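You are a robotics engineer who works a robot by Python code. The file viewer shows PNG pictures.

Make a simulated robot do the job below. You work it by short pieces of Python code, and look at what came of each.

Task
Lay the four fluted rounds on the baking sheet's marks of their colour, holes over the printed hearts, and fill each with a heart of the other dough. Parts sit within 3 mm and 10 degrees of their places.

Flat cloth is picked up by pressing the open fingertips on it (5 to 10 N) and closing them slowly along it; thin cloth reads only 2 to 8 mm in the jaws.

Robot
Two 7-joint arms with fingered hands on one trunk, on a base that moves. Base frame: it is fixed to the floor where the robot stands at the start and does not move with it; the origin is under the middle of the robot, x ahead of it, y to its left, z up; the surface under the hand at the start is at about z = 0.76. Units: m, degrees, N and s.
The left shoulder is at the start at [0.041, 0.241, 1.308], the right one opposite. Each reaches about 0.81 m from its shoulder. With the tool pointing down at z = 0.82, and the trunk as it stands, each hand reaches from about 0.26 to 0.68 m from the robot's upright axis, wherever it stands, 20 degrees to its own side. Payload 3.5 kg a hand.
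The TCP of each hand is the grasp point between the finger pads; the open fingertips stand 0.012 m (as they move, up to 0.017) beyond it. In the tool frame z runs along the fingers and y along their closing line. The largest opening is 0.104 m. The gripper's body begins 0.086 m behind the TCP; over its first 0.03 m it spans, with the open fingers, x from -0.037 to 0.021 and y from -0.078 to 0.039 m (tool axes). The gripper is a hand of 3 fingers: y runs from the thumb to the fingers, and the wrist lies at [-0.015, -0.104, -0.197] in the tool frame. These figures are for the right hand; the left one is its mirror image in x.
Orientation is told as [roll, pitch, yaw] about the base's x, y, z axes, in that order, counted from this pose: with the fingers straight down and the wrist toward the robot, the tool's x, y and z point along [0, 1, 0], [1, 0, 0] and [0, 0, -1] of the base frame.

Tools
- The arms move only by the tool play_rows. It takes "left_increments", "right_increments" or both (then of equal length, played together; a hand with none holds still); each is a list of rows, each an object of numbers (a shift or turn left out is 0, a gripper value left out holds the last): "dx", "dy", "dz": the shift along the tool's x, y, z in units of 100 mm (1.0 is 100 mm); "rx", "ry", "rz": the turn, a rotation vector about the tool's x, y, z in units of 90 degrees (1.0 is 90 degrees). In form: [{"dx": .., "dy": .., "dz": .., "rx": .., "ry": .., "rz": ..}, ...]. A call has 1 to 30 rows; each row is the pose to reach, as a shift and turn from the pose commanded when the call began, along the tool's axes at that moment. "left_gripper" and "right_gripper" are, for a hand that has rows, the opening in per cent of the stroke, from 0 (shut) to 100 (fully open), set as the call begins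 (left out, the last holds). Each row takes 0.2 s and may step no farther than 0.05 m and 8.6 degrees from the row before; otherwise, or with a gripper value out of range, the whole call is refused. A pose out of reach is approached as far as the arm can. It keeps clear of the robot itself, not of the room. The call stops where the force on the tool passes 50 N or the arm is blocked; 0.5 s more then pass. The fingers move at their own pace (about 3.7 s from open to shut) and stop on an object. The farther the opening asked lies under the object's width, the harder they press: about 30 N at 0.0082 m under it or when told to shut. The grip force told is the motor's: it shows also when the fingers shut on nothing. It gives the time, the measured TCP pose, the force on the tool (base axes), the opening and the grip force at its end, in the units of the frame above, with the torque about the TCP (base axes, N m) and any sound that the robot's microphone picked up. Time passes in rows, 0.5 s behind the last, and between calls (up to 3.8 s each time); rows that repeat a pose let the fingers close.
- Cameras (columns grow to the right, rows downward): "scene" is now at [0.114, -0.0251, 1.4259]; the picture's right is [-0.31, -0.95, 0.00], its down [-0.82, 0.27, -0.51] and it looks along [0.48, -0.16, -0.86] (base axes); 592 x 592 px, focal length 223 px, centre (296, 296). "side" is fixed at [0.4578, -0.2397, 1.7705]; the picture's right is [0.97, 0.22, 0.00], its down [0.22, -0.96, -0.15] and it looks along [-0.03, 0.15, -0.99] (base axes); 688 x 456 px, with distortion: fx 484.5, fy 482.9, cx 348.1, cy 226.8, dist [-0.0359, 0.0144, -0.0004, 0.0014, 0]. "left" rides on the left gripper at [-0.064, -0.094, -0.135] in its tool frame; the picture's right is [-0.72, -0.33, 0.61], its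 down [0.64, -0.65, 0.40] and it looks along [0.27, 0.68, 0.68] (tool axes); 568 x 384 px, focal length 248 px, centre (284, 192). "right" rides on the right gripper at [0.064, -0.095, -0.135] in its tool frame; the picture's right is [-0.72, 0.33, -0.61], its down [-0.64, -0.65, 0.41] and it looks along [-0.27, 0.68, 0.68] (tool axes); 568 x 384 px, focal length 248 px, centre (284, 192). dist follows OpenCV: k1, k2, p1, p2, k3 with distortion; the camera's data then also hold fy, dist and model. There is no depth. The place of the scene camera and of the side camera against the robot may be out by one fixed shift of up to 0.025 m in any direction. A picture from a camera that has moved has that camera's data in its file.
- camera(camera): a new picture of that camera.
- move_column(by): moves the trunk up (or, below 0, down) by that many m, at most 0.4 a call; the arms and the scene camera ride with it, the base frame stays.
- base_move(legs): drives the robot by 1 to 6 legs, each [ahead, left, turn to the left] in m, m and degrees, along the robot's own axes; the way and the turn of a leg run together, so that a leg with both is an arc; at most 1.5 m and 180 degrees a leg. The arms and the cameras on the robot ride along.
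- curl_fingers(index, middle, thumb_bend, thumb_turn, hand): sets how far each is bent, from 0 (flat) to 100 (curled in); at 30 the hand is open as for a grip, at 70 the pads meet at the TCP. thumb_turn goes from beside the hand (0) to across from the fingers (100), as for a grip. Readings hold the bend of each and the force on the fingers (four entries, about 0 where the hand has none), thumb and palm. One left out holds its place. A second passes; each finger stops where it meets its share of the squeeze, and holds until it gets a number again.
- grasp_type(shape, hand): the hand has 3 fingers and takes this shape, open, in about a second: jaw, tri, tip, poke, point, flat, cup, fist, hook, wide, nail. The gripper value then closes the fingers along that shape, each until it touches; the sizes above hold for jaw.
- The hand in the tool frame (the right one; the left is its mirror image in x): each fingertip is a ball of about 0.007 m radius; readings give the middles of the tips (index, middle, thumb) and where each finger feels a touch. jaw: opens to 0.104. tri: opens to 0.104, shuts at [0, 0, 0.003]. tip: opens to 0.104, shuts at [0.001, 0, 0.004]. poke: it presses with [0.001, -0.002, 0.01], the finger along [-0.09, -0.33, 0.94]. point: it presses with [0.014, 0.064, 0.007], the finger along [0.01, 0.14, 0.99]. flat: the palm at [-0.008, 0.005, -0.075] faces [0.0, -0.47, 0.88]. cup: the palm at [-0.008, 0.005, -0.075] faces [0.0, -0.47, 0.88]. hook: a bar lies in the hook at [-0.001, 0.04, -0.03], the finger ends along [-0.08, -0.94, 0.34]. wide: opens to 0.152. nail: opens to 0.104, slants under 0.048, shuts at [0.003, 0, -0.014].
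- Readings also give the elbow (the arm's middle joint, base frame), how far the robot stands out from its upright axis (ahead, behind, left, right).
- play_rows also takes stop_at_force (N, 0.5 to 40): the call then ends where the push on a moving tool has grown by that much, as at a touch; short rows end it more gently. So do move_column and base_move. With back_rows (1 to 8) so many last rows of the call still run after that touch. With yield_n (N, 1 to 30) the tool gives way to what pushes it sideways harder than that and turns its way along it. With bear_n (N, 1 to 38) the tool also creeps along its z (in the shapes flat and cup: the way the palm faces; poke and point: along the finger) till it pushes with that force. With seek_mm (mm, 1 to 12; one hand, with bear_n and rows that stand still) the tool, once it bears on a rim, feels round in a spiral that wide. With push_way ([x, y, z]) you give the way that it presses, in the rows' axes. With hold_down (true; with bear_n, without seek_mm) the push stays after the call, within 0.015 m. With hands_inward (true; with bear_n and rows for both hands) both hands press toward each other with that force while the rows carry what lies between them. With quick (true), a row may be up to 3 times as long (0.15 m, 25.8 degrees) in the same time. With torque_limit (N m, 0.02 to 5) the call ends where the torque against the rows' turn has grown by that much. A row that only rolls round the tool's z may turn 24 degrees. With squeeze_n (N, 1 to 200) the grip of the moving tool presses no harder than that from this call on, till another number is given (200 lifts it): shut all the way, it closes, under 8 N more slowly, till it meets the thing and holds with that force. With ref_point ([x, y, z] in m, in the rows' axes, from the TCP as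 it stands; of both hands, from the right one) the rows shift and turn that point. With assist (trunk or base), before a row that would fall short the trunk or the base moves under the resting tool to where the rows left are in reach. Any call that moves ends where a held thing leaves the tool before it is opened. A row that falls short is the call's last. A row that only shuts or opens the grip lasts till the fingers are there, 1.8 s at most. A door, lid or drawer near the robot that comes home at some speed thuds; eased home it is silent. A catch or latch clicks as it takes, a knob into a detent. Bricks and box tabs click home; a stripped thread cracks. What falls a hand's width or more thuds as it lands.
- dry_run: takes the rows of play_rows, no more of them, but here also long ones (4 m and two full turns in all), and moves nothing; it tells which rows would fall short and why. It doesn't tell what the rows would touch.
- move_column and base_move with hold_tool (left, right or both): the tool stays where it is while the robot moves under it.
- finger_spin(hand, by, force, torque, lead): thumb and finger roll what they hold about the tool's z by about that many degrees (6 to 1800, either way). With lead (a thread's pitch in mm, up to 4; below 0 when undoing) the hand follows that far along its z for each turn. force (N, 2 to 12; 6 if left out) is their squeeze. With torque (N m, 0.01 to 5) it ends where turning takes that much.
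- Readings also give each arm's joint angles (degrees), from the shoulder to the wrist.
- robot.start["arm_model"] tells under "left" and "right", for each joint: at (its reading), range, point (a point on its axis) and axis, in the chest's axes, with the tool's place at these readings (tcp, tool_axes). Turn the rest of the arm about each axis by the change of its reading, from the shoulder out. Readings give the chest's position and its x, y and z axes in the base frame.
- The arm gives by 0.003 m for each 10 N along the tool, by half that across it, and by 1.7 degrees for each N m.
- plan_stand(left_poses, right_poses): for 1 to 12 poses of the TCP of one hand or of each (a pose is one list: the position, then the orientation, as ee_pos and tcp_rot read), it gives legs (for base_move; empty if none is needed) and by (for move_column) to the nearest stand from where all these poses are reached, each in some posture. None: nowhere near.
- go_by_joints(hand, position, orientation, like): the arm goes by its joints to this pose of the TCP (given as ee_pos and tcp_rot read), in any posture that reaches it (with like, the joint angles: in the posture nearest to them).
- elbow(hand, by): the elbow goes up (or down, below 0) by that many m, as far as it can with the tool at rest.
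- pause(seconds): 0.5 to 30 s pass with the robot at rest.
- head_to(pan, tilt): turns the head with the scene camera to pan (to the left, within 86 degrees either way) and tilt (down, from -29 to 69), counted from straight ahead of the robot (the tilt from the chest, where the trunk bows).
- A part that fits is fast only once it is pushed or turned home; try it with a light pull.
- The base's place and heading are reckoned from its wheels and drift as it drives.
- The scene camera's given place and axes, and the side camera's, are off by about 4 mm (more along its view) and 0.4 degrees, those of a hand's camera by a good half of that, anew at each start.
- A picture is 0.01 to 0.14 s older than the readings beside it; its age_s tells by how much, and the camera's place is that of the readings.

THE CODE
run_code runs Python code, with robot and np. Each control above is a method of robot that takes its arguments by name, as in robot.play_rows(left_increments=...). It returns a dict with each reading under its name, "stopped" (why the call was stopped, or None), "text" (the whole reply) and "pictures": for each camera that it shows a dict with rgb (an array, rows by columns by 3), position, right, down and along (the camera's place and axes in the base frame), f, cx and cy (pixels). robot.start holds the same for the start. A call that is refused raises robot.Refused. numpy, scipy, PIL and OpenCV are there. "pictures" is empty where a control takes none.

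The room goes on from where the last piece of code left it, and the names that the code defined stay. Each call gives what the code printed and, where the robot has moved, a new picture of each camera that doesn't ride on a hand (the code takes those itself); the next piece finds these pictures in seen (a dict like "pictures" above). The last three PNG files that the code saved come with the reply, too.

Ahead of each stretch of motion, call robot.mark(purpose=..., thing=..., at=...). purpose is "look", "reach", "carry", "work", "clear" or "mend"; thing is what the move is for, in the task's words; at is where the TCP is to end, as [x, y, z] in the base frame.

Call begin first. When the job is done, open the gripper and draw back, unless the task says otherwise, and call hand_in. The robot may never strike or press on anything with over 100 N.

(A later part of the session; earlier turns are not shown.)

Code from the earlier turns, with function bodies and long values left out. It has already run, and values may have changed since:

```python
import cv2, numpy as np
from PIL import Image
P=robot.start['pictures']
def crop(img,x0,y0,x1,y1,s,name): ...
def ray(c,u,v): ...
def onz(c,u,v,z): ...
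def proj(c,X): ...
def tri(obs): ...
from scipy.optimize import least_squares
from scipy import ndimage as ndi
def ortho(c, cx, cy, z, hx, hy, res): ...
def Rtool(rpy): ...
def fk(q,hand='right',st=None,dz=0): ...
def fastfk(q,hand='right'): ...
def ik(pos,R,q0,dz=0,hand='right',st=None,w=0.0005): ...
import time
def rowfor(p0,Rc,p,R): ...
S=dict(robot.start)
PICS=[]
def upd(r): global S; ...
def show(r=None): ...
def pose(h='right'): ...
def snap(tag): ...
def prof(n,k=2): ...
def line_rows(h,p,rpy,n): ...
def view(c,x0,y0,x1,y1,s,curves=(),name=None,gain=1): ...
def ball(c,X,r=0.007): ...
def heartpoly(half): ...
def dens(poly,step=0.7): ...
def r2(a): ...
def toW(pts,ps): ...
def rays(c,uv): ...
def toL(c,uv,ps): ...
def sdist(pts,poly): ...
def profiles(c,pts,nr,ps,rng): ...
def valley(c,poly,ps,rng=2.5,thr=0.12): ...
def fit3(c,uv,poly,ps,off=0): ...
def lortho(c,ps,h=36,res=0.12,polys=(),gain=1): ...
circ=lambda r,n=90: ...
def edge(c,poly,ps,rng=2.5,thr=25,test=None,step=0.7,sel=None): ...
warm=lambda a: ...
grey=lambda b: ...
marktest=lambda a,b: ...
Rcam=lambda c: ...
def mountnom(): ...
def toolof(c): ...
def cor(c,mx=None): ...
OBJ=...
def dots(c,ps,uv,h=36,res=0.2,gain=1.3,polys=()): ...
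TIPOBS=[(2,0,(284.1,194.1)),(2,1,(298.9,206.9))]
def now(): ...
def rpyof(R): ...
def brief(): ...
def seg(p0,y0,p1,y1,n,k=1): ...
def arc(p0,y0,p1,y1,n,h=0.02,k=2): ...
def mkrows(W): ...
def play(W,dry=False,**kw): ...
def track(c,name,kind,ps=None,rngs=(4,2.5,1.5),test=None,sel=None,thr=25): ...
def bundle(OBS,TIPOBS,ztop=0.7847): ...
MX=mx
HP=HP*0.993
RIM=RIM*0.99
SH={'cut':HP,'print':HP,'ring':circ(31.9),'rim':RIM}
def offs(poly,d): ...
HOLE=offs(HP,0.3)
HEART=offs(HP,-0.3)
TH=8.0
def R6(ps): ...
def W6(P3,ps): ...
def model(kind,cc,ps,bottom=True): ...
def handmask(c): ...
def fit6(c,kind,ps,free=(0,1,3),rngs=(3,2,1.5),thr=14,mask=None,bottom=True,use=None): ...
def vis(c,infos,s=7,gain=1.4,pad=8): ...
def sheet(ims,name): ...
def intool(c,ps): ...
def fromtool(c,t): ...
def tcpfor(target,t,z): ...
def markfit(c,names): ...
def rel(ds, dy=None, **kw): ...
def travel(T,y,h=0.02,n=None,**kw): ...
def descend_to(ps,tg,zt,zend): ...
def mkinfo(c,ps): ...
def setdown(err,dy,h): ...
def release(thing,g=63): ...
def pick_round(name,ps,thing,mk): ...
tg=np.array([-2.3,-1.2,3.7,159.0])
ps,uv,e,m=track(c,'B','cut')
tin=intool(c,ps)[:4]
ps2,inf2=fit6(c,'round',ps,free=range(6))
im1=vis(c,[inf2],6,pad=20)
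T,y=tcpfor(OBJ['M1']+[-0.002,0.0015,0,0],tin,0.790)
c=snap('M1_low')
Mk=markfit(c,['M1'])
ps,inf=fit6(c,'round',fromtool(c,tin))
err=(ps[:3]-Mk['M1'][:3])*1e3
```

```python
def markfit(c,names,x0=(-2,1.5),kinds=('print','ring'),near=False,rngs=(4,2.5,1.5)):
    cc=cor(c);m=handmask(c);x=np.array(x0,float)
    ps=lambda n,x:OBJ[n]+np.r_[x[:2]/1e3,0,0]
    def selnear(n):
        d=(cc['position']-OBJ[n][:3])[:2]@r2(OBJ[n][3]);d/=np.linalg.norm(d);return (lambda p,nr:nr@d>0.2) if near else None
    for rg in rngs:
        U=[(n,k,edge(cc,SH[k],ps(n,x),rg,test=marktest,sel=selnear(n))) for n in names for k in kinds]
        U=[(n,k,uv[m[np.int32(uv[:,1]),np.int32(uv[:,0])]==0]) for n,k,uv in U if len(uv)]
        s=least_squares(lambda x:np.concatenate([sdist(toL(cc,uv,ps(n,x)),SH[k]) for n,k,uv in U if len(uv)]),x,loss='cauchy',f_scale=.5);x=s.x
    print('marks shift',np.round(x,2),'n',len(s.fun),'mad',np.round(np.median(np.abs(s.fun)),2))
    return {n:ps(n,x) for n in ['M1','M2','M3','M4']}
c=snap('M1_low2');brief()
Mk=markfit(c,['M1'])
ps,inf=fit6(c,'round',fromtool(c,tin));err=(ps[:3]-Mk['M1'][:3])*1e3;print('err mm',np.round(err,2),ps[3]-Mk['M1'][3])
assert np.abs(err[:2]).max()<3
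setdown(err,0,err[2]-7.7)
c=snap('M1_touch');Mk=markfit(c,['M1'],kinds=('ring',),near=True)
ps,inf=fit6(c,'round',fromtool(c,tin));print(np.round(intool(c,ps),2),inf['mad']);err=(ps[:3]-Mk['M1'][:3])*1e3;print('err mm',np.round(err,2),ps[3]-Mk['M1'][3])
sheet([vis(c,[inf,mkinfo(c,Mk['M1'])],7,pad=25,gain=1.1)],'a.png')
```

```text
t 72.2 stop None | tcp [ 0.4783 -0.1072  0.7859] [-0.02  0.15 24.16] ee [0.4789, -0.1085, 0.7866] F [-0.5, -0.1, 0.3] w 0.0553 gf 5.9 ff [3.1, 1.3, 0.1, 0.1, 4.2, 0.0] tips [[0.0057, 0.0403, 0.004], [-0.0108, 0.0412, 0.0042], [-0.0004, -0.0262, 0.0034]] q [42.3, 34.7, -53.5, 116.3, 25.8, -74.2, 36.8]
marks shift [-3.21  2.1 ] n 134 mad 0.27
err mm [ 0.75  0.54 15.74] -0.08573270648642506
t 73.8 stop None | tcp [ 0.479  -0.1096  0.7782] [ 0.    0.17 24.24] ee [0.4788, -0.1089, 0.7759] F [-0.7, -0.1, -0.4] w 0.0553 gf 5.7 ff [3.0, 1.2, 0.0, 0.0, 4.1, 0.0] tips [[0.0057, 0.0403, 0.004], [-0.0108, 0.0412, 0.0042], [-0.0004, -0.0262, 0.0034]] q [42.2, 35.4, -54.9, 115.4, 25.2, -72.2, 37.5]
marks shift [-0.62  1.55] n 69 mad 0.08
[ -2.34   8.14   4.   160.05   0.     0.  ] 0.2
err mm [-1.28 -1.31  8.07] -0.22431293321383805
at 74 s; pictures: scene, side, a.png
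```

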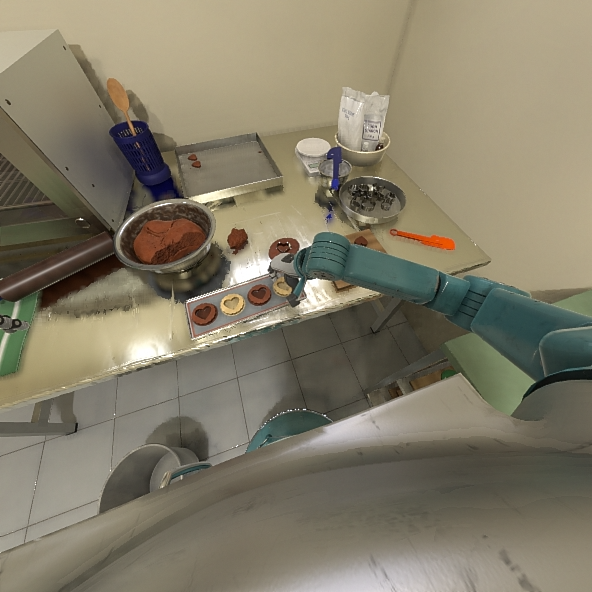

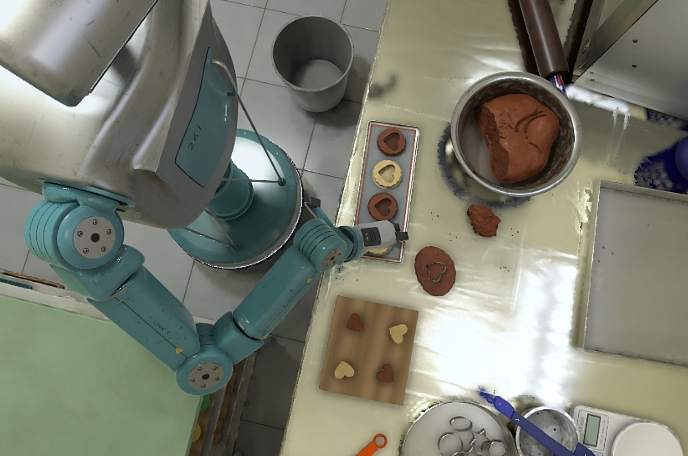

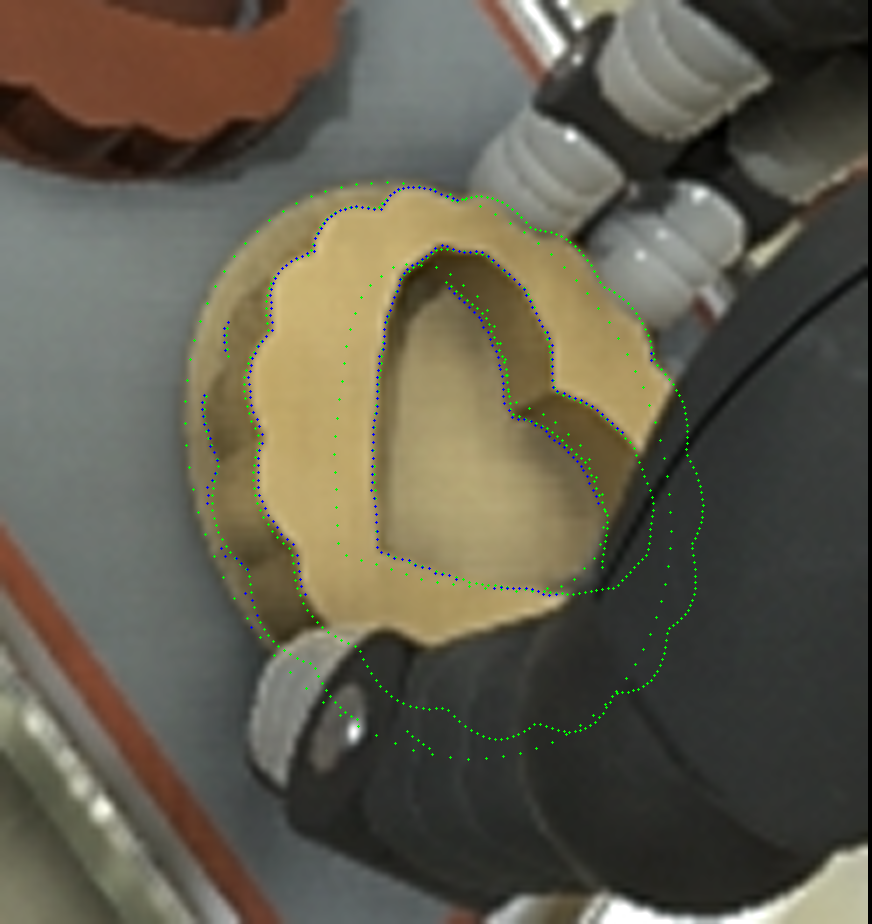

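```python
rel([(1.3,1.1,0),(1.3,1.1,-0.3),(1.3,1.1,-1.3),(1.3,1.1,-2.3),(1.3,1.1,-3.3),(1.3,1.1,-4.3)],stop_at_force=2.0)
c=snap('M1_touch');Mk=markfit(c,['M1'],kinds=('ring',),near=True)
ps,inf=fit6(c,'round',fromtool(c,tin));print(np.round(intool(c,ps),2),inf['mad']);err=(ps[:3]-Mk['M1'][:3])*1e3;print('err mm',np.round(err,2),ps[3]-Mk['M1'][3]);print(S['right_bend'])
sheet([vis(c,[inf,mkinfo(c,Mk['M1'])],7,pad=25,gain=1.1)],'a.png')
```

```text
t 75.4 stop stopped in row 5 (right hand): the force on the tool changed by as much as was asked; the commanded pose now lies on the row's line, as far along as the tool got | tcp [ 0.4803 -0.108   0.7769] [-0.01  0.09 24.22] ee [0.4798, -0.1086, 0.7755] F [0.1, 0.0, 0.4] w 0.0553 gf 6.5 ff [3.0, 1.5, 0.0, 0.0, 4.6, 0.0] tips [[0.0057, 0.0403, 0.004], [-0.0108, 0.0412, 0.0042], [0.0002, -0.027, 0.0036]] q [42.4, 35.0, -54.9, 115.0, 25.1, -72.1, 37.4]
marks shift [-0.9   1.52] n 68 mad 0.07
[ -2.31   8.08   4.   159.93   0.     0.  ] 0.21
err mm [0.32 0.36 6.72] -0.3624169801482253
[45.0, 44.0, 54.0, 100.0]
at 75 s; pictures: scene, side, a.png
```

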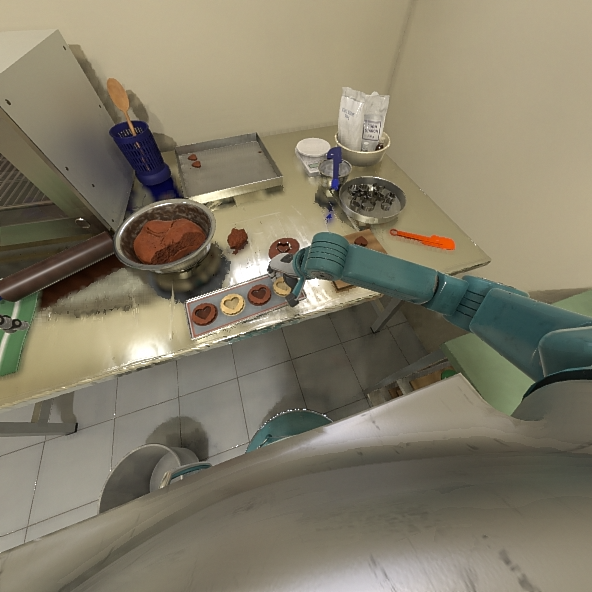

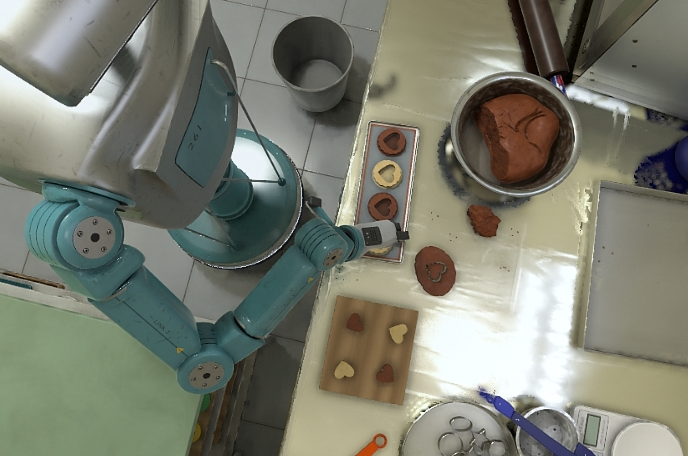

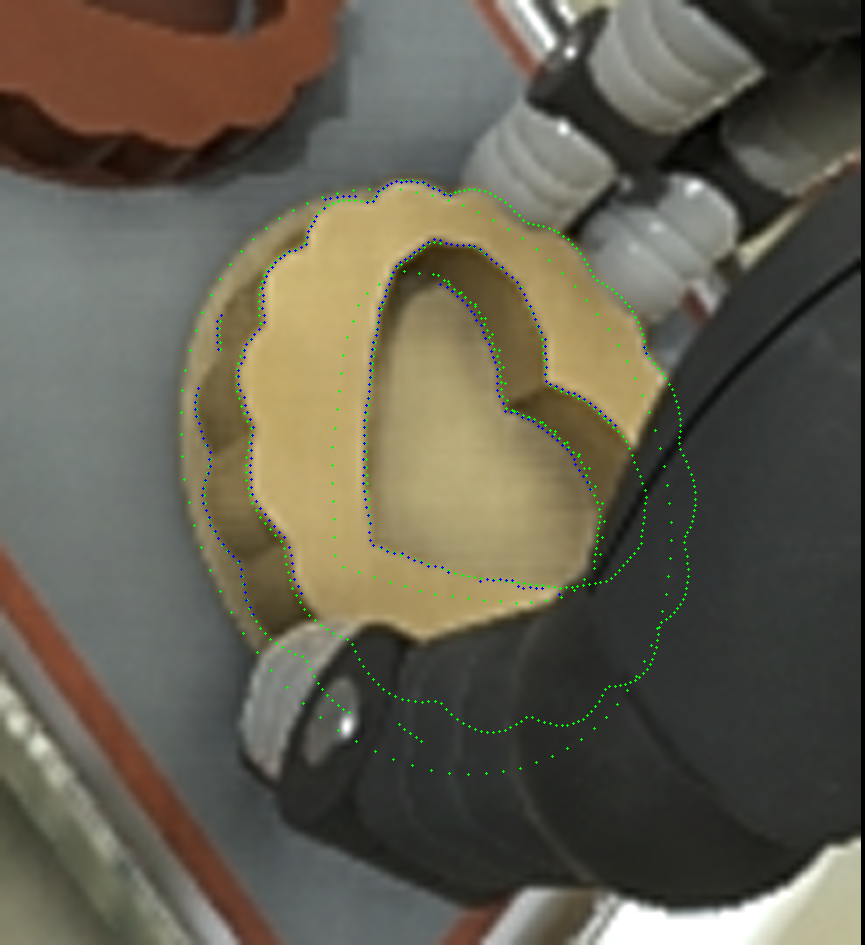

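```python
p,R=now();robot.mark(purpose='clear',thing='pale fluted round',at=[float(p[0]),float(p[1]),0.813])
upd(robot.curl_fingers(index=41,middle=40.5,thumb_bend=50,hand='right'));brief();print(S['right_bend'],S.get('right_touch'))
assert max(S['right_finger forces'])<1.2
rel([(0,0,z) for z in (3,10,22,36)])
c=snap('M1_left');Image.fromarray(c['rgb']).resize((1136,768),Image.BICUBIC).save('b.png')
```

```text
t 76.4 stop None | tcp [ 0.4804 -0.108   0.7769] [-0.    0.08 24.22] ee [0.4798, -0.1086, 0.7755] F [0.1, 0.1, 0.3] w 0.0619 gf 0.3 ff [0.0, 0.4, 0.0, 0.0, 0.1, 0.0] tips [[0.0061, 0.0443, 0.0045], [-0.011, 0.0454, 0.0031], [-0.0011, -0.0324, 0.0033]] q [42.3, 35.0, -54.9, 115.0, 25.1, -72.1, 37.4]
[41.0, 41.0, 50.0, 100.0] [[0.0051, 0.0352, 0.0043], [-0.0094, 0.0371, 0.0046], [0.0004, -0.0206, 0.0022]]
t 77.6 stop None | tcp [ 0.4796 -0.1088  0.8137] [-0.1   0.13 24.09] ee [0.4792, -0.1083, 0.8136] F [0.1, -0.2, -0.6] w 0.0632 gf 0.0 ff [0.0, 0.0, 0.0, 0.0, 0.1, 0.1] tips [[0.0061, 0.0443, 0.0045], [-0.0114, 0.0464, 0.0041], [-0.0015, -0.0344, 0.0026]] q [45.4, 35.3, -52.9, 119.1, 28.7, -78.0, 37.7]
at 78 s; pictures: scene, side, b.png
```

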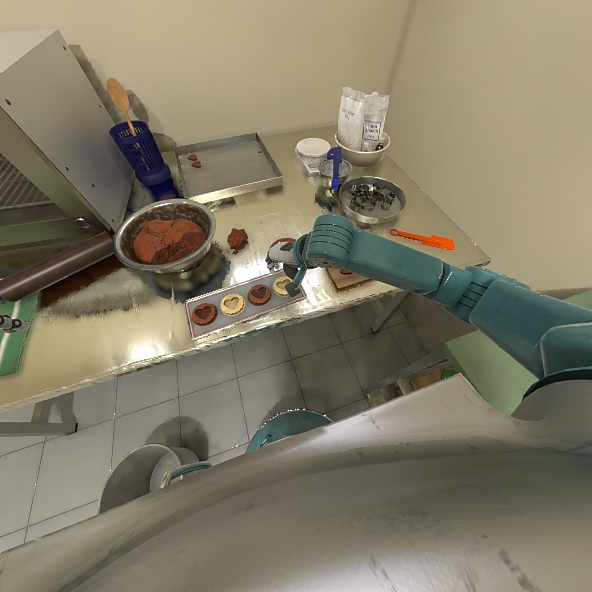

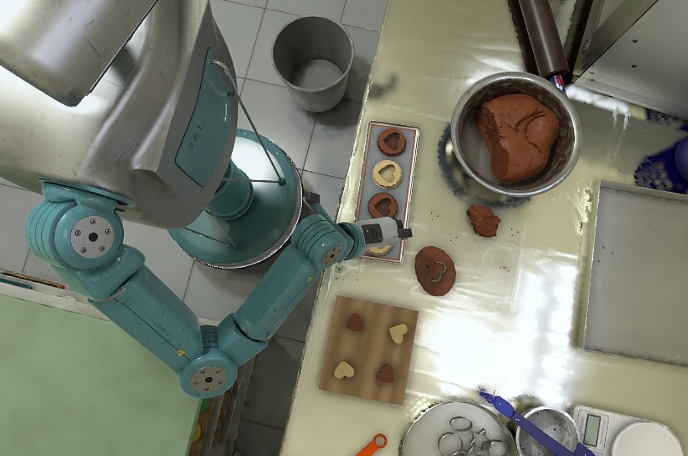

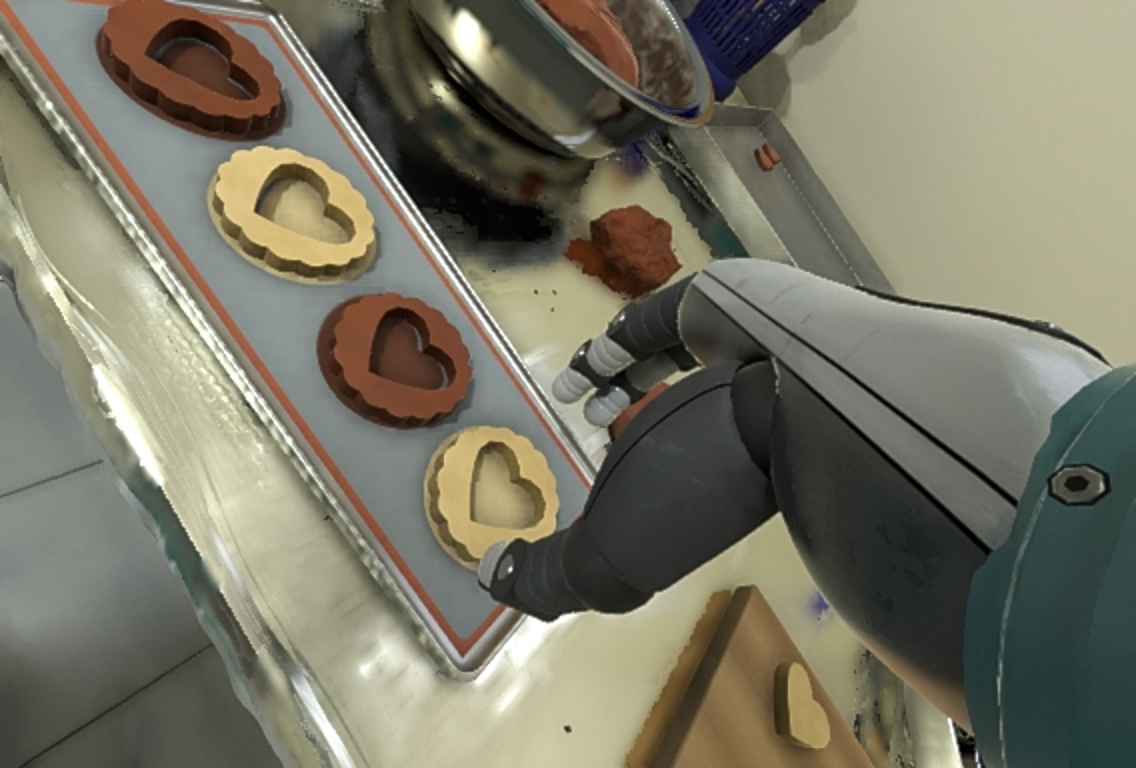

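```python
c=PICS[-1];RD={};ims=[];infs=[]
Mk=markfit(c,['M1','M2','M3','M4'],kinds=('ring',),near=True,rngs=(2.5,1.5,1))
for n in ['M1','M2','M3','M4']:
    ps,inf=fit6(c,'round',Mk[n]+[0,0,0.008,0],use=[0,2]);RD[n]=ps;infs+=[inf,mkinfo(c,Mk[n])]
    pz,i2=fit6(c,'round',ps,free=(0,1,2,3),use=[0,2],rngs=(1.5,1.2))
    print(n,'err',np.round((ps[:3]-Mk[n][:3])*1e3,2),round(ps[3]-Mk[n][3],2),inf['mad'],'| z free',round(pz[2],4),i2['sg'],i2['mad'],[round(float(np.median(i2['res'][i2['K']==k])),2) for k in (0,2)])
sheet([vis(c,infs,4,pad=6,gain=1.2)],'a.png')
for t,n in [('D_touch','D'),('A_high','A'),('A_touch','A'),('C_high','C'),('C_touch','C'),('B_high','B'),('B_touch','B')]:
    k=[q for q in PICS if q['tag']==t][0];ps,uv,e,m=track(k,n,'cut');pz,i2=fit6(k,'rim',ps,free=(0,1,2,3),use=[0]);print(t,round(pz[2],4),np.round(intool(k,pz),2),i2['sg'],i2['mad'])
# hearts from the side camera, tied to the rounds' first places
sdc=seen['side'];HT={}
for n in 'ABCD':
    sh=np.array([0.003,0.007,-0.013,0]);p0=OBJ[n]+sh
    for rg in (3,2,1.5):
        uv=edge(P['side'],circ(29),p0,rg,thr=15);p0,e=fit3(P['side'],uv,circ(29),p0);p0[3]=OBJ[n][3]
    p1=p0+([0.008,0.001,0,0] if n=='B' else 0)
    for rg in (3,2,1.5):
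        uv=edge(sdc,HEART,p1,rg,thr=15);p1,e=fit3(sdc,uv,HEART,p1)
    HT[n]=OBJ[n]+p1-p0;print(n,np.round(p0-OBJ[n],4),np.round(HT[n],4),round(e,2))
for t,n in [('A_high','D'),('B_high','D'),('C_high','D'),('C_high','A'),('M1_left','B'),('B_touch','D'),('A_touch','D')]:
    k=[q for q in PICS if q['tag']==t][0]
    try:
        ps,i1=fit6(k,'heart',HT[n],rngs=(5,3,2,1.5));pz,i2=fit6(k,'heart',ps,free=(0,1,2,3));print(t,n,np.round(ps,4),i1['n'],[round(float(np.median(i1['res'][i1['K']==j])),2) for j in (0,1)],'z',round(pz[2],4),i2['sg'],i2['mad']);ims.append(vis(k,[i1],5))
    except Exception as ex: print(t,n,ex)
sheet(ims,'b.png')
```

```text
marks shift [-0.93  0.89] n 420 mad 0.2
M1 err [-0.92  0.51  8.  ] 0.27 0.19 | z free 0.7725 [0.14 0.04 0.2  0.18] 0.1 [-0.01, -0.1]
M2 err [ 0.38 -1.35  8.  ] 0.18 0.37 | z free 0.7717 [0.11 0.06 0.18 0.17] 0.11 [-0.09, -0.1]
M3 err [-0.97  0.79  8.  ] -0.13 0.33 | z free 0.7717 [0.1  0.12 0.16 0.15] 0.1 [-0.01, -0.1]
M4 err [-0.43  1.13  8.  ] 0.01 0.37 | z free 0.7709 [0.14 0.23 0.22 0.18] 0.12 [-0.05, -0.08]
D_touch 0.7842 [-2.52  0.23  4.71 61.75  0.    0.  ] [0.09 0.21 0.31 0.23] 0.11
A_high 0.7837 [  0.03  -1.71  32.07 161.52   0.     0.  ] [0.12 0.08 0.2  0.2 ] 0.1
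A_touch 0.7838 [ -2.49  -0.59   4.84 161.29   0.     0.  ] [0.17 0.13 0.27 0.22] 0.11
C_high 0.7845 [ -3.71  -0.4   28.33 158.89   0.     0.  ] [0.08 0.16 0.24 0.19] 0.1
C_touch 0.7841 [ -2.92  -0.9    4.89 158.96   0.     0.  ] [0.09 0.18 0.25 0.2 ] 0.1
B_high 0.7837 [ -4.37  -1.41  27.36 158.96   0.     0.  ] [0.18 0.06 0.26 0.21] 0.1
B_touch 0.7849 [ -1.64  -0.24   3.56 159.48   0.     0.  ] [0.19 0.06 0.26 0.21] 0.1
A [ 0.0012  0.0045 -0.013   0.    ] [  0.4787  -0.2869   0.7851 217.5481] 0.58
B [ 0.0016  0.0048 -0.013   0.    ] [  0.567   -0.2851   0.7851 168.1398] 0.33
C [ 0.0013  0.0037 -0.013   0.    ] [  0.4781  -0.3797   0.7851 111.8383] 0.29
D [ 0.0013  0.0048 -0.013   0.    ] [  0.5634  -0.3715   0.7851 -29.4583] 0.79
A_high D [  0.5624  -0.3712   0.7851 -28.4863   0.       0.    ] 205 [-0.21, -0.1] z 0.7826 [0.38 0.11 0.35 0.27] 0.1
B_high D [  0.563   -0.3697   0.7851 -28.5765   0.       0.    ] 143 [-0.1, -0.19] z 0.7819 [0.27 0.43 0.47 0.29] 0.1
C_high D [  0.5637  -0.3725   0.7851 -29.0307   0.       0.    ] 197 [-0.29, -0.18] z 0.7825 [0.22 0.22 0.36 0.27] 0.1
numpy/_core/fromnumeric.py:3860: RuntimeWarning: Mean of empty slice.
  return _methods._mean(a, axis=axis, dtype=dtype,
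numpy/_core/_methods.py:144: RuntimeWarning: invalid value encountered in scalar divide
  ret = ret.dtype.type(ret / rcount)
C_high A [  0.4789  -0.2878   0.7851 217.0744   0.       0.    ] 126 [-0.14, nan] z 0.7844 [0.05 0.05 0.31 0.25] 0.3
M1_left B [  0.5669  -0.2854   0.7851 166.8352   0.       0.    ] 190 [0.01, 0.1] z 0.7853 [0.58 0.58 0.5  0.39] 0.1
B_touch D [  0.5633  -0.3716   0.7851 -28.8999   0.       0.    ] 148 [-0.19, -0.1] z 0.7827 [0.27 0.38 0.37 0.29] 0.1
A_touch D [  0.5621  -0.3703   0.7851 -28.4747   0.       0.    ] 200 [-0.3, -0.08] z 0.7827 [0.41 0.12 0.31 0.29] 0.13
at 78 s; pictures: a.png
```

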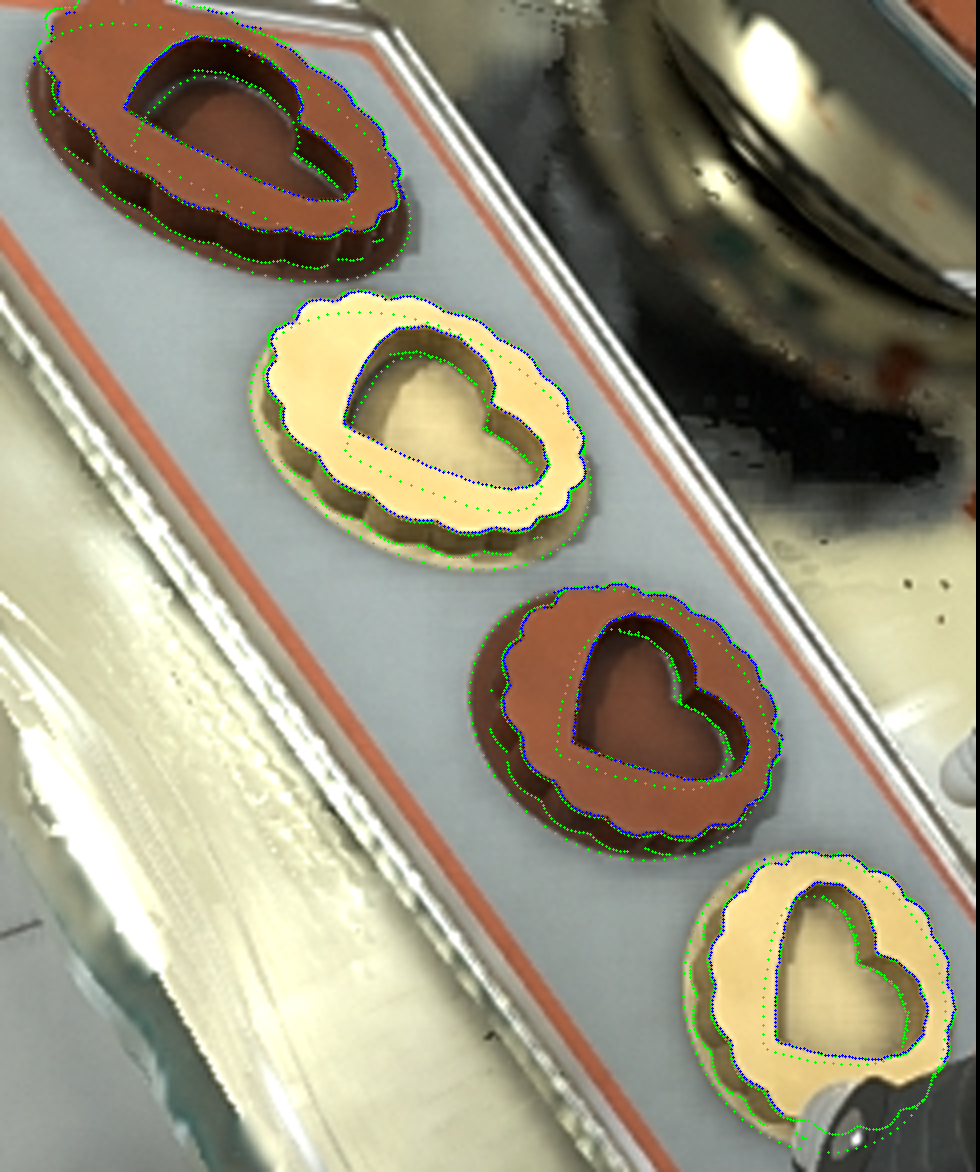

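```python
import warnings;warnings.filterwarnings('ignore')
tags=[q['tag'] for q in PICS];print(list(enumerate(tags)))
ix=lambda t:tags.index(t)
def model(kind,cc,ps,bottom=True):
    cl=(cc['position']-ps[:3])@R6(ps)*1000;P3=[];T3=[];K=[]
    for poly,sg in {'round':[(RIM,1),(HOLE,-1)],'heart':[(HEART,1)],'rim':[(RIM,1)]}[kind]:
        p,n=dens(poly,0.8);n=n*sg;t=np.c_[-n[:,1],n[:,0],0*n[:,0]]
        P3.append(np.c_[p,0*p[:,0]]);T3.append(t);K+=[0 if sg>0 else 2]*len(p)
        if bottom:
            v=((cl[:2]-p)*n).sum(1)/np.linalg.norm(cl[:2]-p,axis=1)>0.55
            q=p+(cl[:2]-p)*TH/(cl[2]+TH);v&=sdist(q,poly)*sg>2
            P3.append(np.c_[p,0*p[:,0]-TH][v]);T3.append(t[v]);K+=[1 if sg>0 else 3]*v.sum()
    return np.vstack(P3),np.vstack(T3),np.array(K)
def meas(c,cc,kind,ps,rg,m,thr=14,use=None):
    P3,T3,K=model(kind,cc,ps);uv=proj(cc,W6(P3,ps));t=proj(cc,W6(P3+.1*T3,ps))-uv;n=np.c_[t[:,1],-t[:,0]];n/=np.linalg.norm(n,axis=1)[:,None]
    N3=np.c_[T3[:,1],-T3[:,0],T3[:,2]];n*=np.sign(((proj(cc,W6(P3+.1*N3,ps))-uv)*n).sum(1))[:,None]
    s=np.arange(-rg-1.5,rg+1.51,.1);G=uv[:,None]+s[None,:,None]*n[:,None]
    if 'spl' not in c: c['spl']=[ndi.spline_filter(c['rgb'][...,k].astype(float),mode='nearest') for k in range(3)]
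    I=np.stack([ndi.map_coordinates(c['spl'][k],[G[...,1],G[...,0]],order=3,mode='nearest',prefilter=False) for k in range(3)],-1)
    g=np.linalg.norm(ndi.gaussian_filter1d(I,5,axis=1,order=1),axis=-1)[:,15:-15];k=g.argmax(1);i=np.arange(len(k))
    E=uv+s[k+15][:,None]*n;H,W_=m.shape;ins=(E[:,0]>3)&(E[:,0]<W_-4)&(E[:,1]>3)&(E[:,1]<H-4)&((W6(P3,ps)-cc['position'])@cc['along']>0.02)
    ok=ins&(np.linalg.norm(I[i,k]-I[i,k+30],axis=1)>thr)&(k>0)&(k<g.shape[1]-1)&(m[np.clip(np.int32(E[:,1]+.5),0,H-1),np.clip(np.int32(E[:,0]+.5),0,W_-1)]==0)
    if use is not None: ok&=np.isin(K,use)
    return dict(P=P3[ok],N=N3[ok],K=K[ok],E=E[ok],nn=n[ok],uv=uv[ins] if ins.any() else uv)
INST={}
for n in 'ABCD':
    INST['r'+n]=('rim',np.r_[OBJ[n],0,0],range(1,ix(n+'_touch')+1));INST['h'+n]=('heart',np.r_[HT[n],0,0],range(ix(n+'_lift')+1,len(PICS)))
for n in RD: INST['R'+n]=('round',RD[n],range(ix(n+'_left'),len(PICS)))
MEAS=[];t=time.time()
for i,c in enumerate(PICS):
    if tags[i] in ('M2_high2','M1_low2','D_grip'): continue
    m=handmask(c);cc=cor(c)
    if tags[i].endswith('lift') or (tags[i][0]=='M' and not tags[i].endswith('left')): cv2.circle(m,(272,243),52,1,-1)
    for n,(kind,p0,rg) in INST.items():
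        if i not in rg: continue
        u=proj(cc,p0[:3]);d=np.linalg.norm(p0[:3]-cc['position'])
        if not(0<u[0]<567 and 0<u[1]<383) or d>0.36 or (p0[:3]-cc['position'])@cc['along']<0.03 or m[int(u[1]),int(u[0])]: continue
        try: ps,inf=fit6(c,kind,p0,rngs=(5,3,2),mask=m,use=[0,2] if kind=='round' else None);ps,inf=fit6(c,kind,ps,free=(0,1,2,3),rngs=(1.5,),mask=m,use=[0,2] if kind=='round' else None)
        except Exception: continue
        if inf['mad']<0.17 and inf['n']>90 and abs(ps[2]-p0[2])<0.005:
            MEAS.append((i,n,meas(c,cc,kind,ps,1.0,m,use=[0,2] if kind=='round' else None)))
print([(i,n) for i,n,_ in MEAS],time.time()-t)
```

```text
[(0, 'start'), (1, 'D_high'), (2, 'D_mid'), (3, 'D_low'), (4, 'D_touch'), (5, 'D_grip'), (6, 'D_lift'), (7, 'M2_high'), (8, 'M2_high2'), (9, 'M2_low'), (10, 'M2_touch'), (11, 'M2_left'), (12, 'A_high'), (13, 'A_touch'), (14, 'A_lift'), (15, 'M4_low'), (16, 'M4_touch'), (17, 'M4_left'), (18, 'C_high'), (19, 'C_touch'), (20, 'C_lift'), (21, 'M3_low'), (22, 'M3_touch'), (23, 'M3_left'), (24, 'B_high'), (25, 'B_touch'), (26, 'B_lift'), (27, 'M1_low'), (28, 'M1_low2'), (29, 'M1_touch'), (30, 'M1_touch'), (31, 'M1_left')]
[(2, 'rB'), (2, 'rD'), (3, 'rD'), (4, 'rC'), (11, 'RM2'), (12, 'rA'), (12, 'hD'), (12, 'RM2'), (13, 'hD'), (13, 'RM2'), (14, 'hD'), (14, 'RM2'), (17, 'RM4'), (18, 'rB'), (18, 'rC'), (18, 'hD'), (19, 'rB'), (19, 'rC'), (19, 'hD'), (20, 'rB'), (20, 'hD'), (21, 'RM2'), (21, 'RM4'), (22, 'RM2'), (22, 'RM4'), (23, 'RM2'), (23, 'RM3'), (23, 'RM4'), (24, 'rB'), (24, 'hD'), (25, 'rB'), (25, 'hD'), (26, 'hD'), (27, 'hB'), (27, 'RM3'), (29, 'hB'), (29, 'RM2'), (29, 'RM3'), (30, 'RM2'), (30, 'RM3'), (31, 'hB'), (31, 'RM1'), (31, 'RM2'), (31, 'RM3'), (31, 'RM4')] 8.0337393283844
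at 78 s; pictures: none, as the robot has not moved
```

```python
def bundle2(MEAS,bias=True):
    names=sorted({m[1] for m in MEAS});pics=sorted({m[0] for m in MEAS});b=15;b2=b+3*len(names)
    def un(x): return {n:INST[n][1]+[x[b+3*j]/1e3,x[b+1+3*j]/1e3,x[7 if n[0]=='R' else 6]/1e3,x[b+2+3*j],0,0] for j,n in enumerate(names)}
    def f(x):
        O=un(x);mx=x[:6];res=[mx[:3]/2.5,mx[3:]/0.25,[x[13]/(0.1 if bias else 1e-3)],(x[b2:].reshape(-1,6)/[1,1,1,.12,.12,.12]).ravel()]
        cs={i:cor(PICS[i],mx+x[b2+6*j:b2+6*j+6]) for j,i in enumerate(pics)}
        for i,n,m in MEAS:
            h=(m['K']>=2)|(n[0]=='h');sc=1+np.where(h,x[9],x[8])/100;of=np.where(m['K']>=2,x[10],x[11] if n[0]=='h' else 0)
            Pp=m['P']*np.c_[sc,sc,np.full(len(sc),1+x[12]/TH)]+m['N']*of[:,None]+(m['K']>=2)[:,None]*np.array([x[14],0,0])
            r=(((proj(cs[i],W6(Pp,O[n]))-m['E'])*m['nn']).sum(1)+x[13])/0.35
            res.append(np.sign(r)*np.sqrt(np.log1p(r*r)))
        for i,j,uv in TIPOBS:
            p,R=toolof(PICS[i]);res.append((proj(cor(PICS[i],mx),p+R@PICS[i]['tips'][j])-uv)/1.0)
        return np.concatenate(res)
    x0=np.zeros(b2+6*len(pics));x0[:6]=MX
    s=least_squares(f,x0,max_nfev=25);x=s.x;sg=np.sqrt(np.diag(np.linalg.pinv(s.jac.T@s.jac)))
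    for k,nm in enumerate('tx ty tz rx ry rz zboard zsheet rimscale heartscale holeoff heartoff dTH pxbias holeshift'.split()): print(nm,round(x[k],2),'+-',round(sg[k],2))
    O=un(x)
    for n in O: print(n,np.round(O[n],4))
    print('pose noise',np.round(x[b2:].reshape(-1,6).std(0),2))
    return x,O
t=time.time();xb,Ob=bundle2(MEAS);print(time.time()-t)
```

```text
tx -2.83 +- 0.34
ty -0.61 +- 0.35
tz 0.31 +- 0.82
rx -0.13 +- 0.04
ry 0.07 +- 0.03
rz -0.2 +- 0.1
zboard 1.61 +- 0.87
zsheet -0.55 +- 0.87
rimscale -1.72 +- 0.18
heartscale -1.29 +- 0.23
holeoff -0.23 +- 0.03
heartoff -0.32 +- 0.03
dTH 0.12 +- 0.03
pxbias 0.1 +- 0.02
holeshift 0.09 +- 0.01
RM1 [  0.4879  -0.1072   0.7736 184.7351   0.       0.    ]
RM2 [  0.4833  -0.038    0.7736 185.1782   0.       0.    ]
RM3 [  0.4761   0.0356   0.7736 184.5317   0.       0.    ]
RM4 [  0.4708   0.1073   0.7736 184.8412   0.       0.    ]
hB [  0.5646  -0.2815   0.7867 167.5206   0.       0.    ]
hD [  0.5625  -0.3708   0.7867 -28.6255   0.       0.    ]
rA [  0.4777  -0.2878   0.7867 217.1185   0.       0.    ]
rB [  0.5582  -0.2859   0.7867 167.062    0.       0.    ]
rC [  0.4795  -0.3803   0.7867 112.0765   0.       0.    ]
rD [  0.5625  -0.3734   0.7867 -27.8295   0.       0.    ]
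pose noise [0.56 0.49 0.76 0.05 0.08 0.05]
12.38750171661377
at 78 s; pictures: none, as the robot has not moved
```

```python
def bundle3(MEAS):
    names=sorted({m[1] for m in MEAS});pics=sorted({m[0] for m in MEAS});b=15;b2=b+4*len(names)
    def un(x): return {n:INST[n][1]+[x[b+4*j]/1e3,x[b+1+4*j]/1e3,x[7 if n[0]=='R' else 6]/1e3,x[b+2+4*j],0,0] for j,n in enumerate(names)}
    def f(x):
        O=un(x);mx=x[:6];res=[mx[:3]/2.5,mx[3:]/0.25,[x[13]/0.1,(x[6]+0.6)/0.15,(x[7]+0.9)/0.15],x[b+3:b2:4]/0.1,(x[b2:].reshape(-1,6)/[.8,.8,.9,.07,.07,.07]).ravel()]
        cs={i:cor(PICS[i],mx+x[b2+6*j:b2+6*j+6]) for j,i in enumerate(pics)}
        for i,n,m in MEAS:
            h=(m['K']>=2)|(n[0]=='h');sc=1+np.where(h,x[9],x[8])/100;of=np.where(m['K']>=2,x[10],x[11] if n[0]=='h' else 0)
            Pp=m['P']*np.c_[sc,sc,np.full(len(sc),1+x[12]/TH)]+m['N']*of[:,None]+(m['K']>=2)[:,None]*np.array([x[14],0,0])
            r=(((proj(cs[i],W6(Pp,O[n]))-m['E'])*m['nn']).sum(1)+x[13]+x[b+3+4*names.index(n)])/0.35
            res.append(0.7*np.sign(r)*np.sqrt(np.log1p(r*r)))
        for i,j,uv in TIPOBS:
            p,R=toolof(PICS[i]);res.append((proj(cor(PICS[i],mx),p+R@PICS[i]['tips'][j])-uv)/1.0)
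        return np.concatenate(res)
    x0=np.zeros(b2+6*len(pics));x0[:6]=MX
    s=least_squares(f,x0,max_nfev=25);x=s.x;sg=np.sqrt(np.diag(np.linalg.pinv(s.jac.T@s.jac)))
    for k,nm in enumerate('tx ty tz rx ry rz zboard zsheet rimscale heartscale holeoff heartoff dTH pxbias holeshift'.split()): print(nm,round(x[k],2),'+-',round(sg[k],2))
    O=un(x)
    for j,n in enumerate(names): print(n,np.round(O[n],4),round(x[b+3+4*j],2))
    print('pose noise',np.round(x[b2:].reshape(-1,6).std(0),2),[(tags[i],round(v,1)) for i,v in zip(pics,x[b2+2::6])])
    return x,O
xb,Ob=bundle3(MEAS)
```

```text
tx -2.46 +- 0.3
ty -0.89 +- 0.3
tz 0.99 +- 0.32
rx -0.17 +- 0.03
ry 0.1 +- 0.03
rz -0.13 +- 0.08
zboard -0.43 +- 0.14
zsheet -1.03 +- 0.14
rimscale -1.49 +- 0.17
heartscale -0.92 +- 0.26
holeoff -0.21 +- 0.04
heartoff -0.21 +- 0.07
dTH 0.18 +- 0.04
pxbias 0.12 +- 0.04
holeshift 0.09 +- 0.02
RM1 [  0.4876  -0.1074   0.7731 184.6661   0.       0.    ] -0.0
RM2 [  0.483   -0.038    0.7731 185.1107   0.       0.    ] -0.04
RM3 [  0.476    0.0358   0.7731 184.4775   0.       0.    ] 0.01
RM4 [  0.4707   0.1076   0.7731 184.7707   0.       0.    ] -0.03
hB [  0.5665  -0.2843   0.7846 167.3537   0.       0.    ] 0.05
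hD [  0.5628  -0.371    0.7846 -28.7196   0.       0.    ] -0.13
rA [  0.4778  -0.2874   0.7846 217.0091   0.       0.    ] 0.08
rB [  0.5586  -0.2857   0.7846 166.996    0.       0.    ] 0.07
rC [  0.4794  -0.3804   0.7846 111.9872   0.       0.    ] 0.09
rD [  0.5627  -0.3736   0.7846 -27.8981   0.       0.    ] 0.02
pose noise [0.47 0.44 0.75 0.03 0.04 0.03] [('D_mid', np.float64(0.3)), ('D_low', np.float64(-0.1)), ('D_touch', np.float64(0.3)), ('M2_left', np.float64(-0.5)), ('A_high', np.float64(0.0)), ('A_touch', np.float64(-0.5)), ('A_lift', np.float64(0.1)), ('M4_left', np.float64(-1.4)), ('C_high', np.float64(0.8)), ('C_touch', np.float64(0.2)), ('C_lift', np.float64(1.0)), ('M3_low', np.float64(0.7)), ('M3_touch', np.float64(0.4)), ('M3_left', np.float64(1.2)), ('B_high', np.float64(-0.0)), ('B_touch', np.float64(0.6)), ('B_lift', np.float64(0.5)), ('M1_low', np.float64(-2.2)), ('M1_touch', np.float64(0.2)), ('M1_touch', np.float64(-0.2)), ('M1_left', np.float64(0.2))]
at 78 s; pictures: none, as the robot has not moved
```

```python
MX=xb[:6].copy();RIM=RIM*(1+xb[8]/100);hs=1+xb[9]/100;HOLE=offs(HOLE*hs,-xb[10])+[xb[14],0];HEART=offs(HEART*hs,xb[11])+[xb[14],0];TH=8.15;HP=HP*hs+[xb[14],0];PXB=0.13
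SH.update(cut=HP,rim=RIM,print=HP)
for n in RD: RD[n]=Ob['R'+n].copy()
HT['D']=Ob['hD'][:4].copy();HT['B']=Ob['hB'][:4].copy();HT['A'][2]=HT['C'][2]=0.7846
def contact(relang,x0,xf,sg,r=6.2):
    # top view frame: X ahead (tool y), Y left (tool x)
    poly=HEART@r2(relang).T+[0,x0];ys=sg*np.arange(35,0,-0.05);pts=np.c_[ys,np.full(len(ys),xf)];d=sdist(pts,poly);k=np.argmax(d<r);p=pts[k]
    g=np.array([sdist(p[None]+[.3,0],poly)-sdist(p[None]-[.3,0],poly),sdist(p[None]+[0,.3],poly)-sdist(p[None]-[0,.3],poly)]).ravel()
    return p[0],np.degrees(np.arctan2(g[1],abs(g[0])))
for a in [0,40,50,60,70,80,90,110,120,125,130,135,140,145,150]:
    best=None
    for x0 in np.arange(-10,8,0.5):
        i_,m_=contact(a,x0,6.1,1),contact(a,x0,-10.9,1)
        if best is None or abs(i_[0]-m_[0])<best[0]: best=(abs(i_[0]-m_[0]),x0,i_,m_)
    print(a,'x0',best[1],'index',np.round(best[2],1),'middle',np.round(best[3],1),'thumb',np.round(contact(a,best[1],0,-1),1))
```

```text
0 x0 -2.5 index [19.4 39.4] middle [ 19.6 -39.4] thumb [-20.  -21.9]
40 x0 -8.0 index [19.9 21.4] middle [19.8 -9.3] thumb [-26.   16.1]
50 x0 0.5 index [19.7 10.6] middle [ 19.7 -11.6] thumb [-27.4  -1.3]
60 x0 5.0 index [20.2 10.7] middle [ 20.1 -29.5] thumb [-26.9  -9. ]
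70 x0 5.5 index [21.2 20.7] middle [ 21.  -19.5] thumb [-26.7 -13.9]
80 x0 5.0 index [22.4 18.4] middle [ 22.4 -35.6] thumb [-26.7   5.9]
90 x0 3.5 index [23.1 28.4] middle [ 23.1 -33.9] thumb [-25.3   0.5]
110 x0 0.5 index [24.9 20.5] middle [ 24.7 -38.1] thumb [-21.6  20.7]
120 x0 -2.0 index [24.6 30.5] middle [ 24.8 -40.5] thumb [-20.   10.7]
125 x0 -3.0 index [24.6 35.5] middle [ 24.6 -35.5] thumb [-19.8   5.7]
130 x0 -4.0 index [24.7 40.5] middle [ 24.5 -30.5] thumb [-20.    2.5]
135 x0 -5.0 index [24.8 39.9] middle [ 24.5 -25.5] thumb [-20.    5.6]
140 x0 -6.0 index [24.6 31.8] middle [ 24.4 -25.2] thumb [-20.4   0.6]
145 x0 -7.0 index [24.1 25. ] middle [ 24.2 -31.9] thumb [-21.   -4.4]
150 x0 -8.0 index [23.4 26.1] middle [ 23.7 -39.4] thumb [-22.   -9.4]
at 78 s; pictures: none, as the robot has not moved
```

```python
def fitp(c,kind,ps,free=(0,1,3),rngs=(3,2,1.2),mask=None,use=None,cc=None,thr=14,pxb=None):
    cc=cc or cor(c);ps=np.r_[ps,0,0][:6].astype(float);mk=handmask(c) if mask is None else mask;sc=np.array([1e-3,1e-3,1e-3,1,1,1]);free=list(free);pxb=PXB if pxb is None else pxb
    for rg in rngs:
        m=meas(c,cc,kind,ps,rg,mk,use=use,thr=thr)
        def up(x): q=ps.copy();q[free]+=x*sc[free];return q
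        r=least_squares(lambda x:((proj(cc,W6(m['P'],up(x)))-m['E'])*m['nn']).sum(1)+pxb,np.zeros(len(free)),loss='cauchy',f_scale=max(.3,rg/4));ps=up(r.x)
    return ps,dict(E=m['E'],uv=proj(cc,W6(model(kind,cc,ps)[0],ps)),n=len(r.fun),mad=round(float(np.median(np.abs(r.fun))),2),sg=np.round(np.sqrt(np.diag(np.linalg.pinv(r.jac.T@r.jac)))*.4,2),m=m)
tg=np.array([-4.5,-3.8,6,133.])
T,y=tcpfor(HT['B'],tg,0.812)
robot.mark(purpose='reach',thing='far pale heart',at=[float(T[0]),float(T[1]),0.791])
travel(T,y,h=0.015,right_gripper=41)
c=snap('hB_high');Image.fromarray(c['rgb']).resize((1136,768),Image.BICUBIC).save('b.png')
ps,inf=fitp(c,'heart',HT['B'],rngs=(5,3,2,1.2));print(np.round(ps,4),np.round(intool(c,ps),2),inf['mad'])
pz,i2=fitp(c,'heart',ps,free=(0,1,2,3));print(np.round(pz,4),np.round(intool(c,pz),2),i2['mad'],i2['sg'])
sheet([vis(c,[inf],8,pad=20)],'a.png')
```

```text
t 79.5 stop None | tcp [ 0.5678 -0.2786  0.8098] [ 0.18 -0.3  34.58] ee [0.5671, -0.2781, 0.8092] F [-0.7, -0.2, -0.1] w 0.0426 gf 0.1 ff [0.1, 0.0, 0.1, 0.1, 0.0, 0.0] tips [[0.006, 0.0275, 0.0045], [-0.0113, 0.0285, 0.0041], [0.0003, -0.0293, 0.0027]] q [50.0, 50.6, -43.8, 92.3, 65.9, -57.1, -7.7]
[  0.5677  -0.2652   0.7846 215.1178   0.       0.    ] [  10.99    7.42   25.24 -179.46    0.      0.  ] 0.02
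[  0.6767  -0.252    0.5637 320.3039   0.       0.    ] [-40.63 103.51 246.55 -74.27   0.     0.  ] 0.15 [4.78 1.65 7.68 7.09]
at 79 s; pictures: scene, side, b.png, a.png
```

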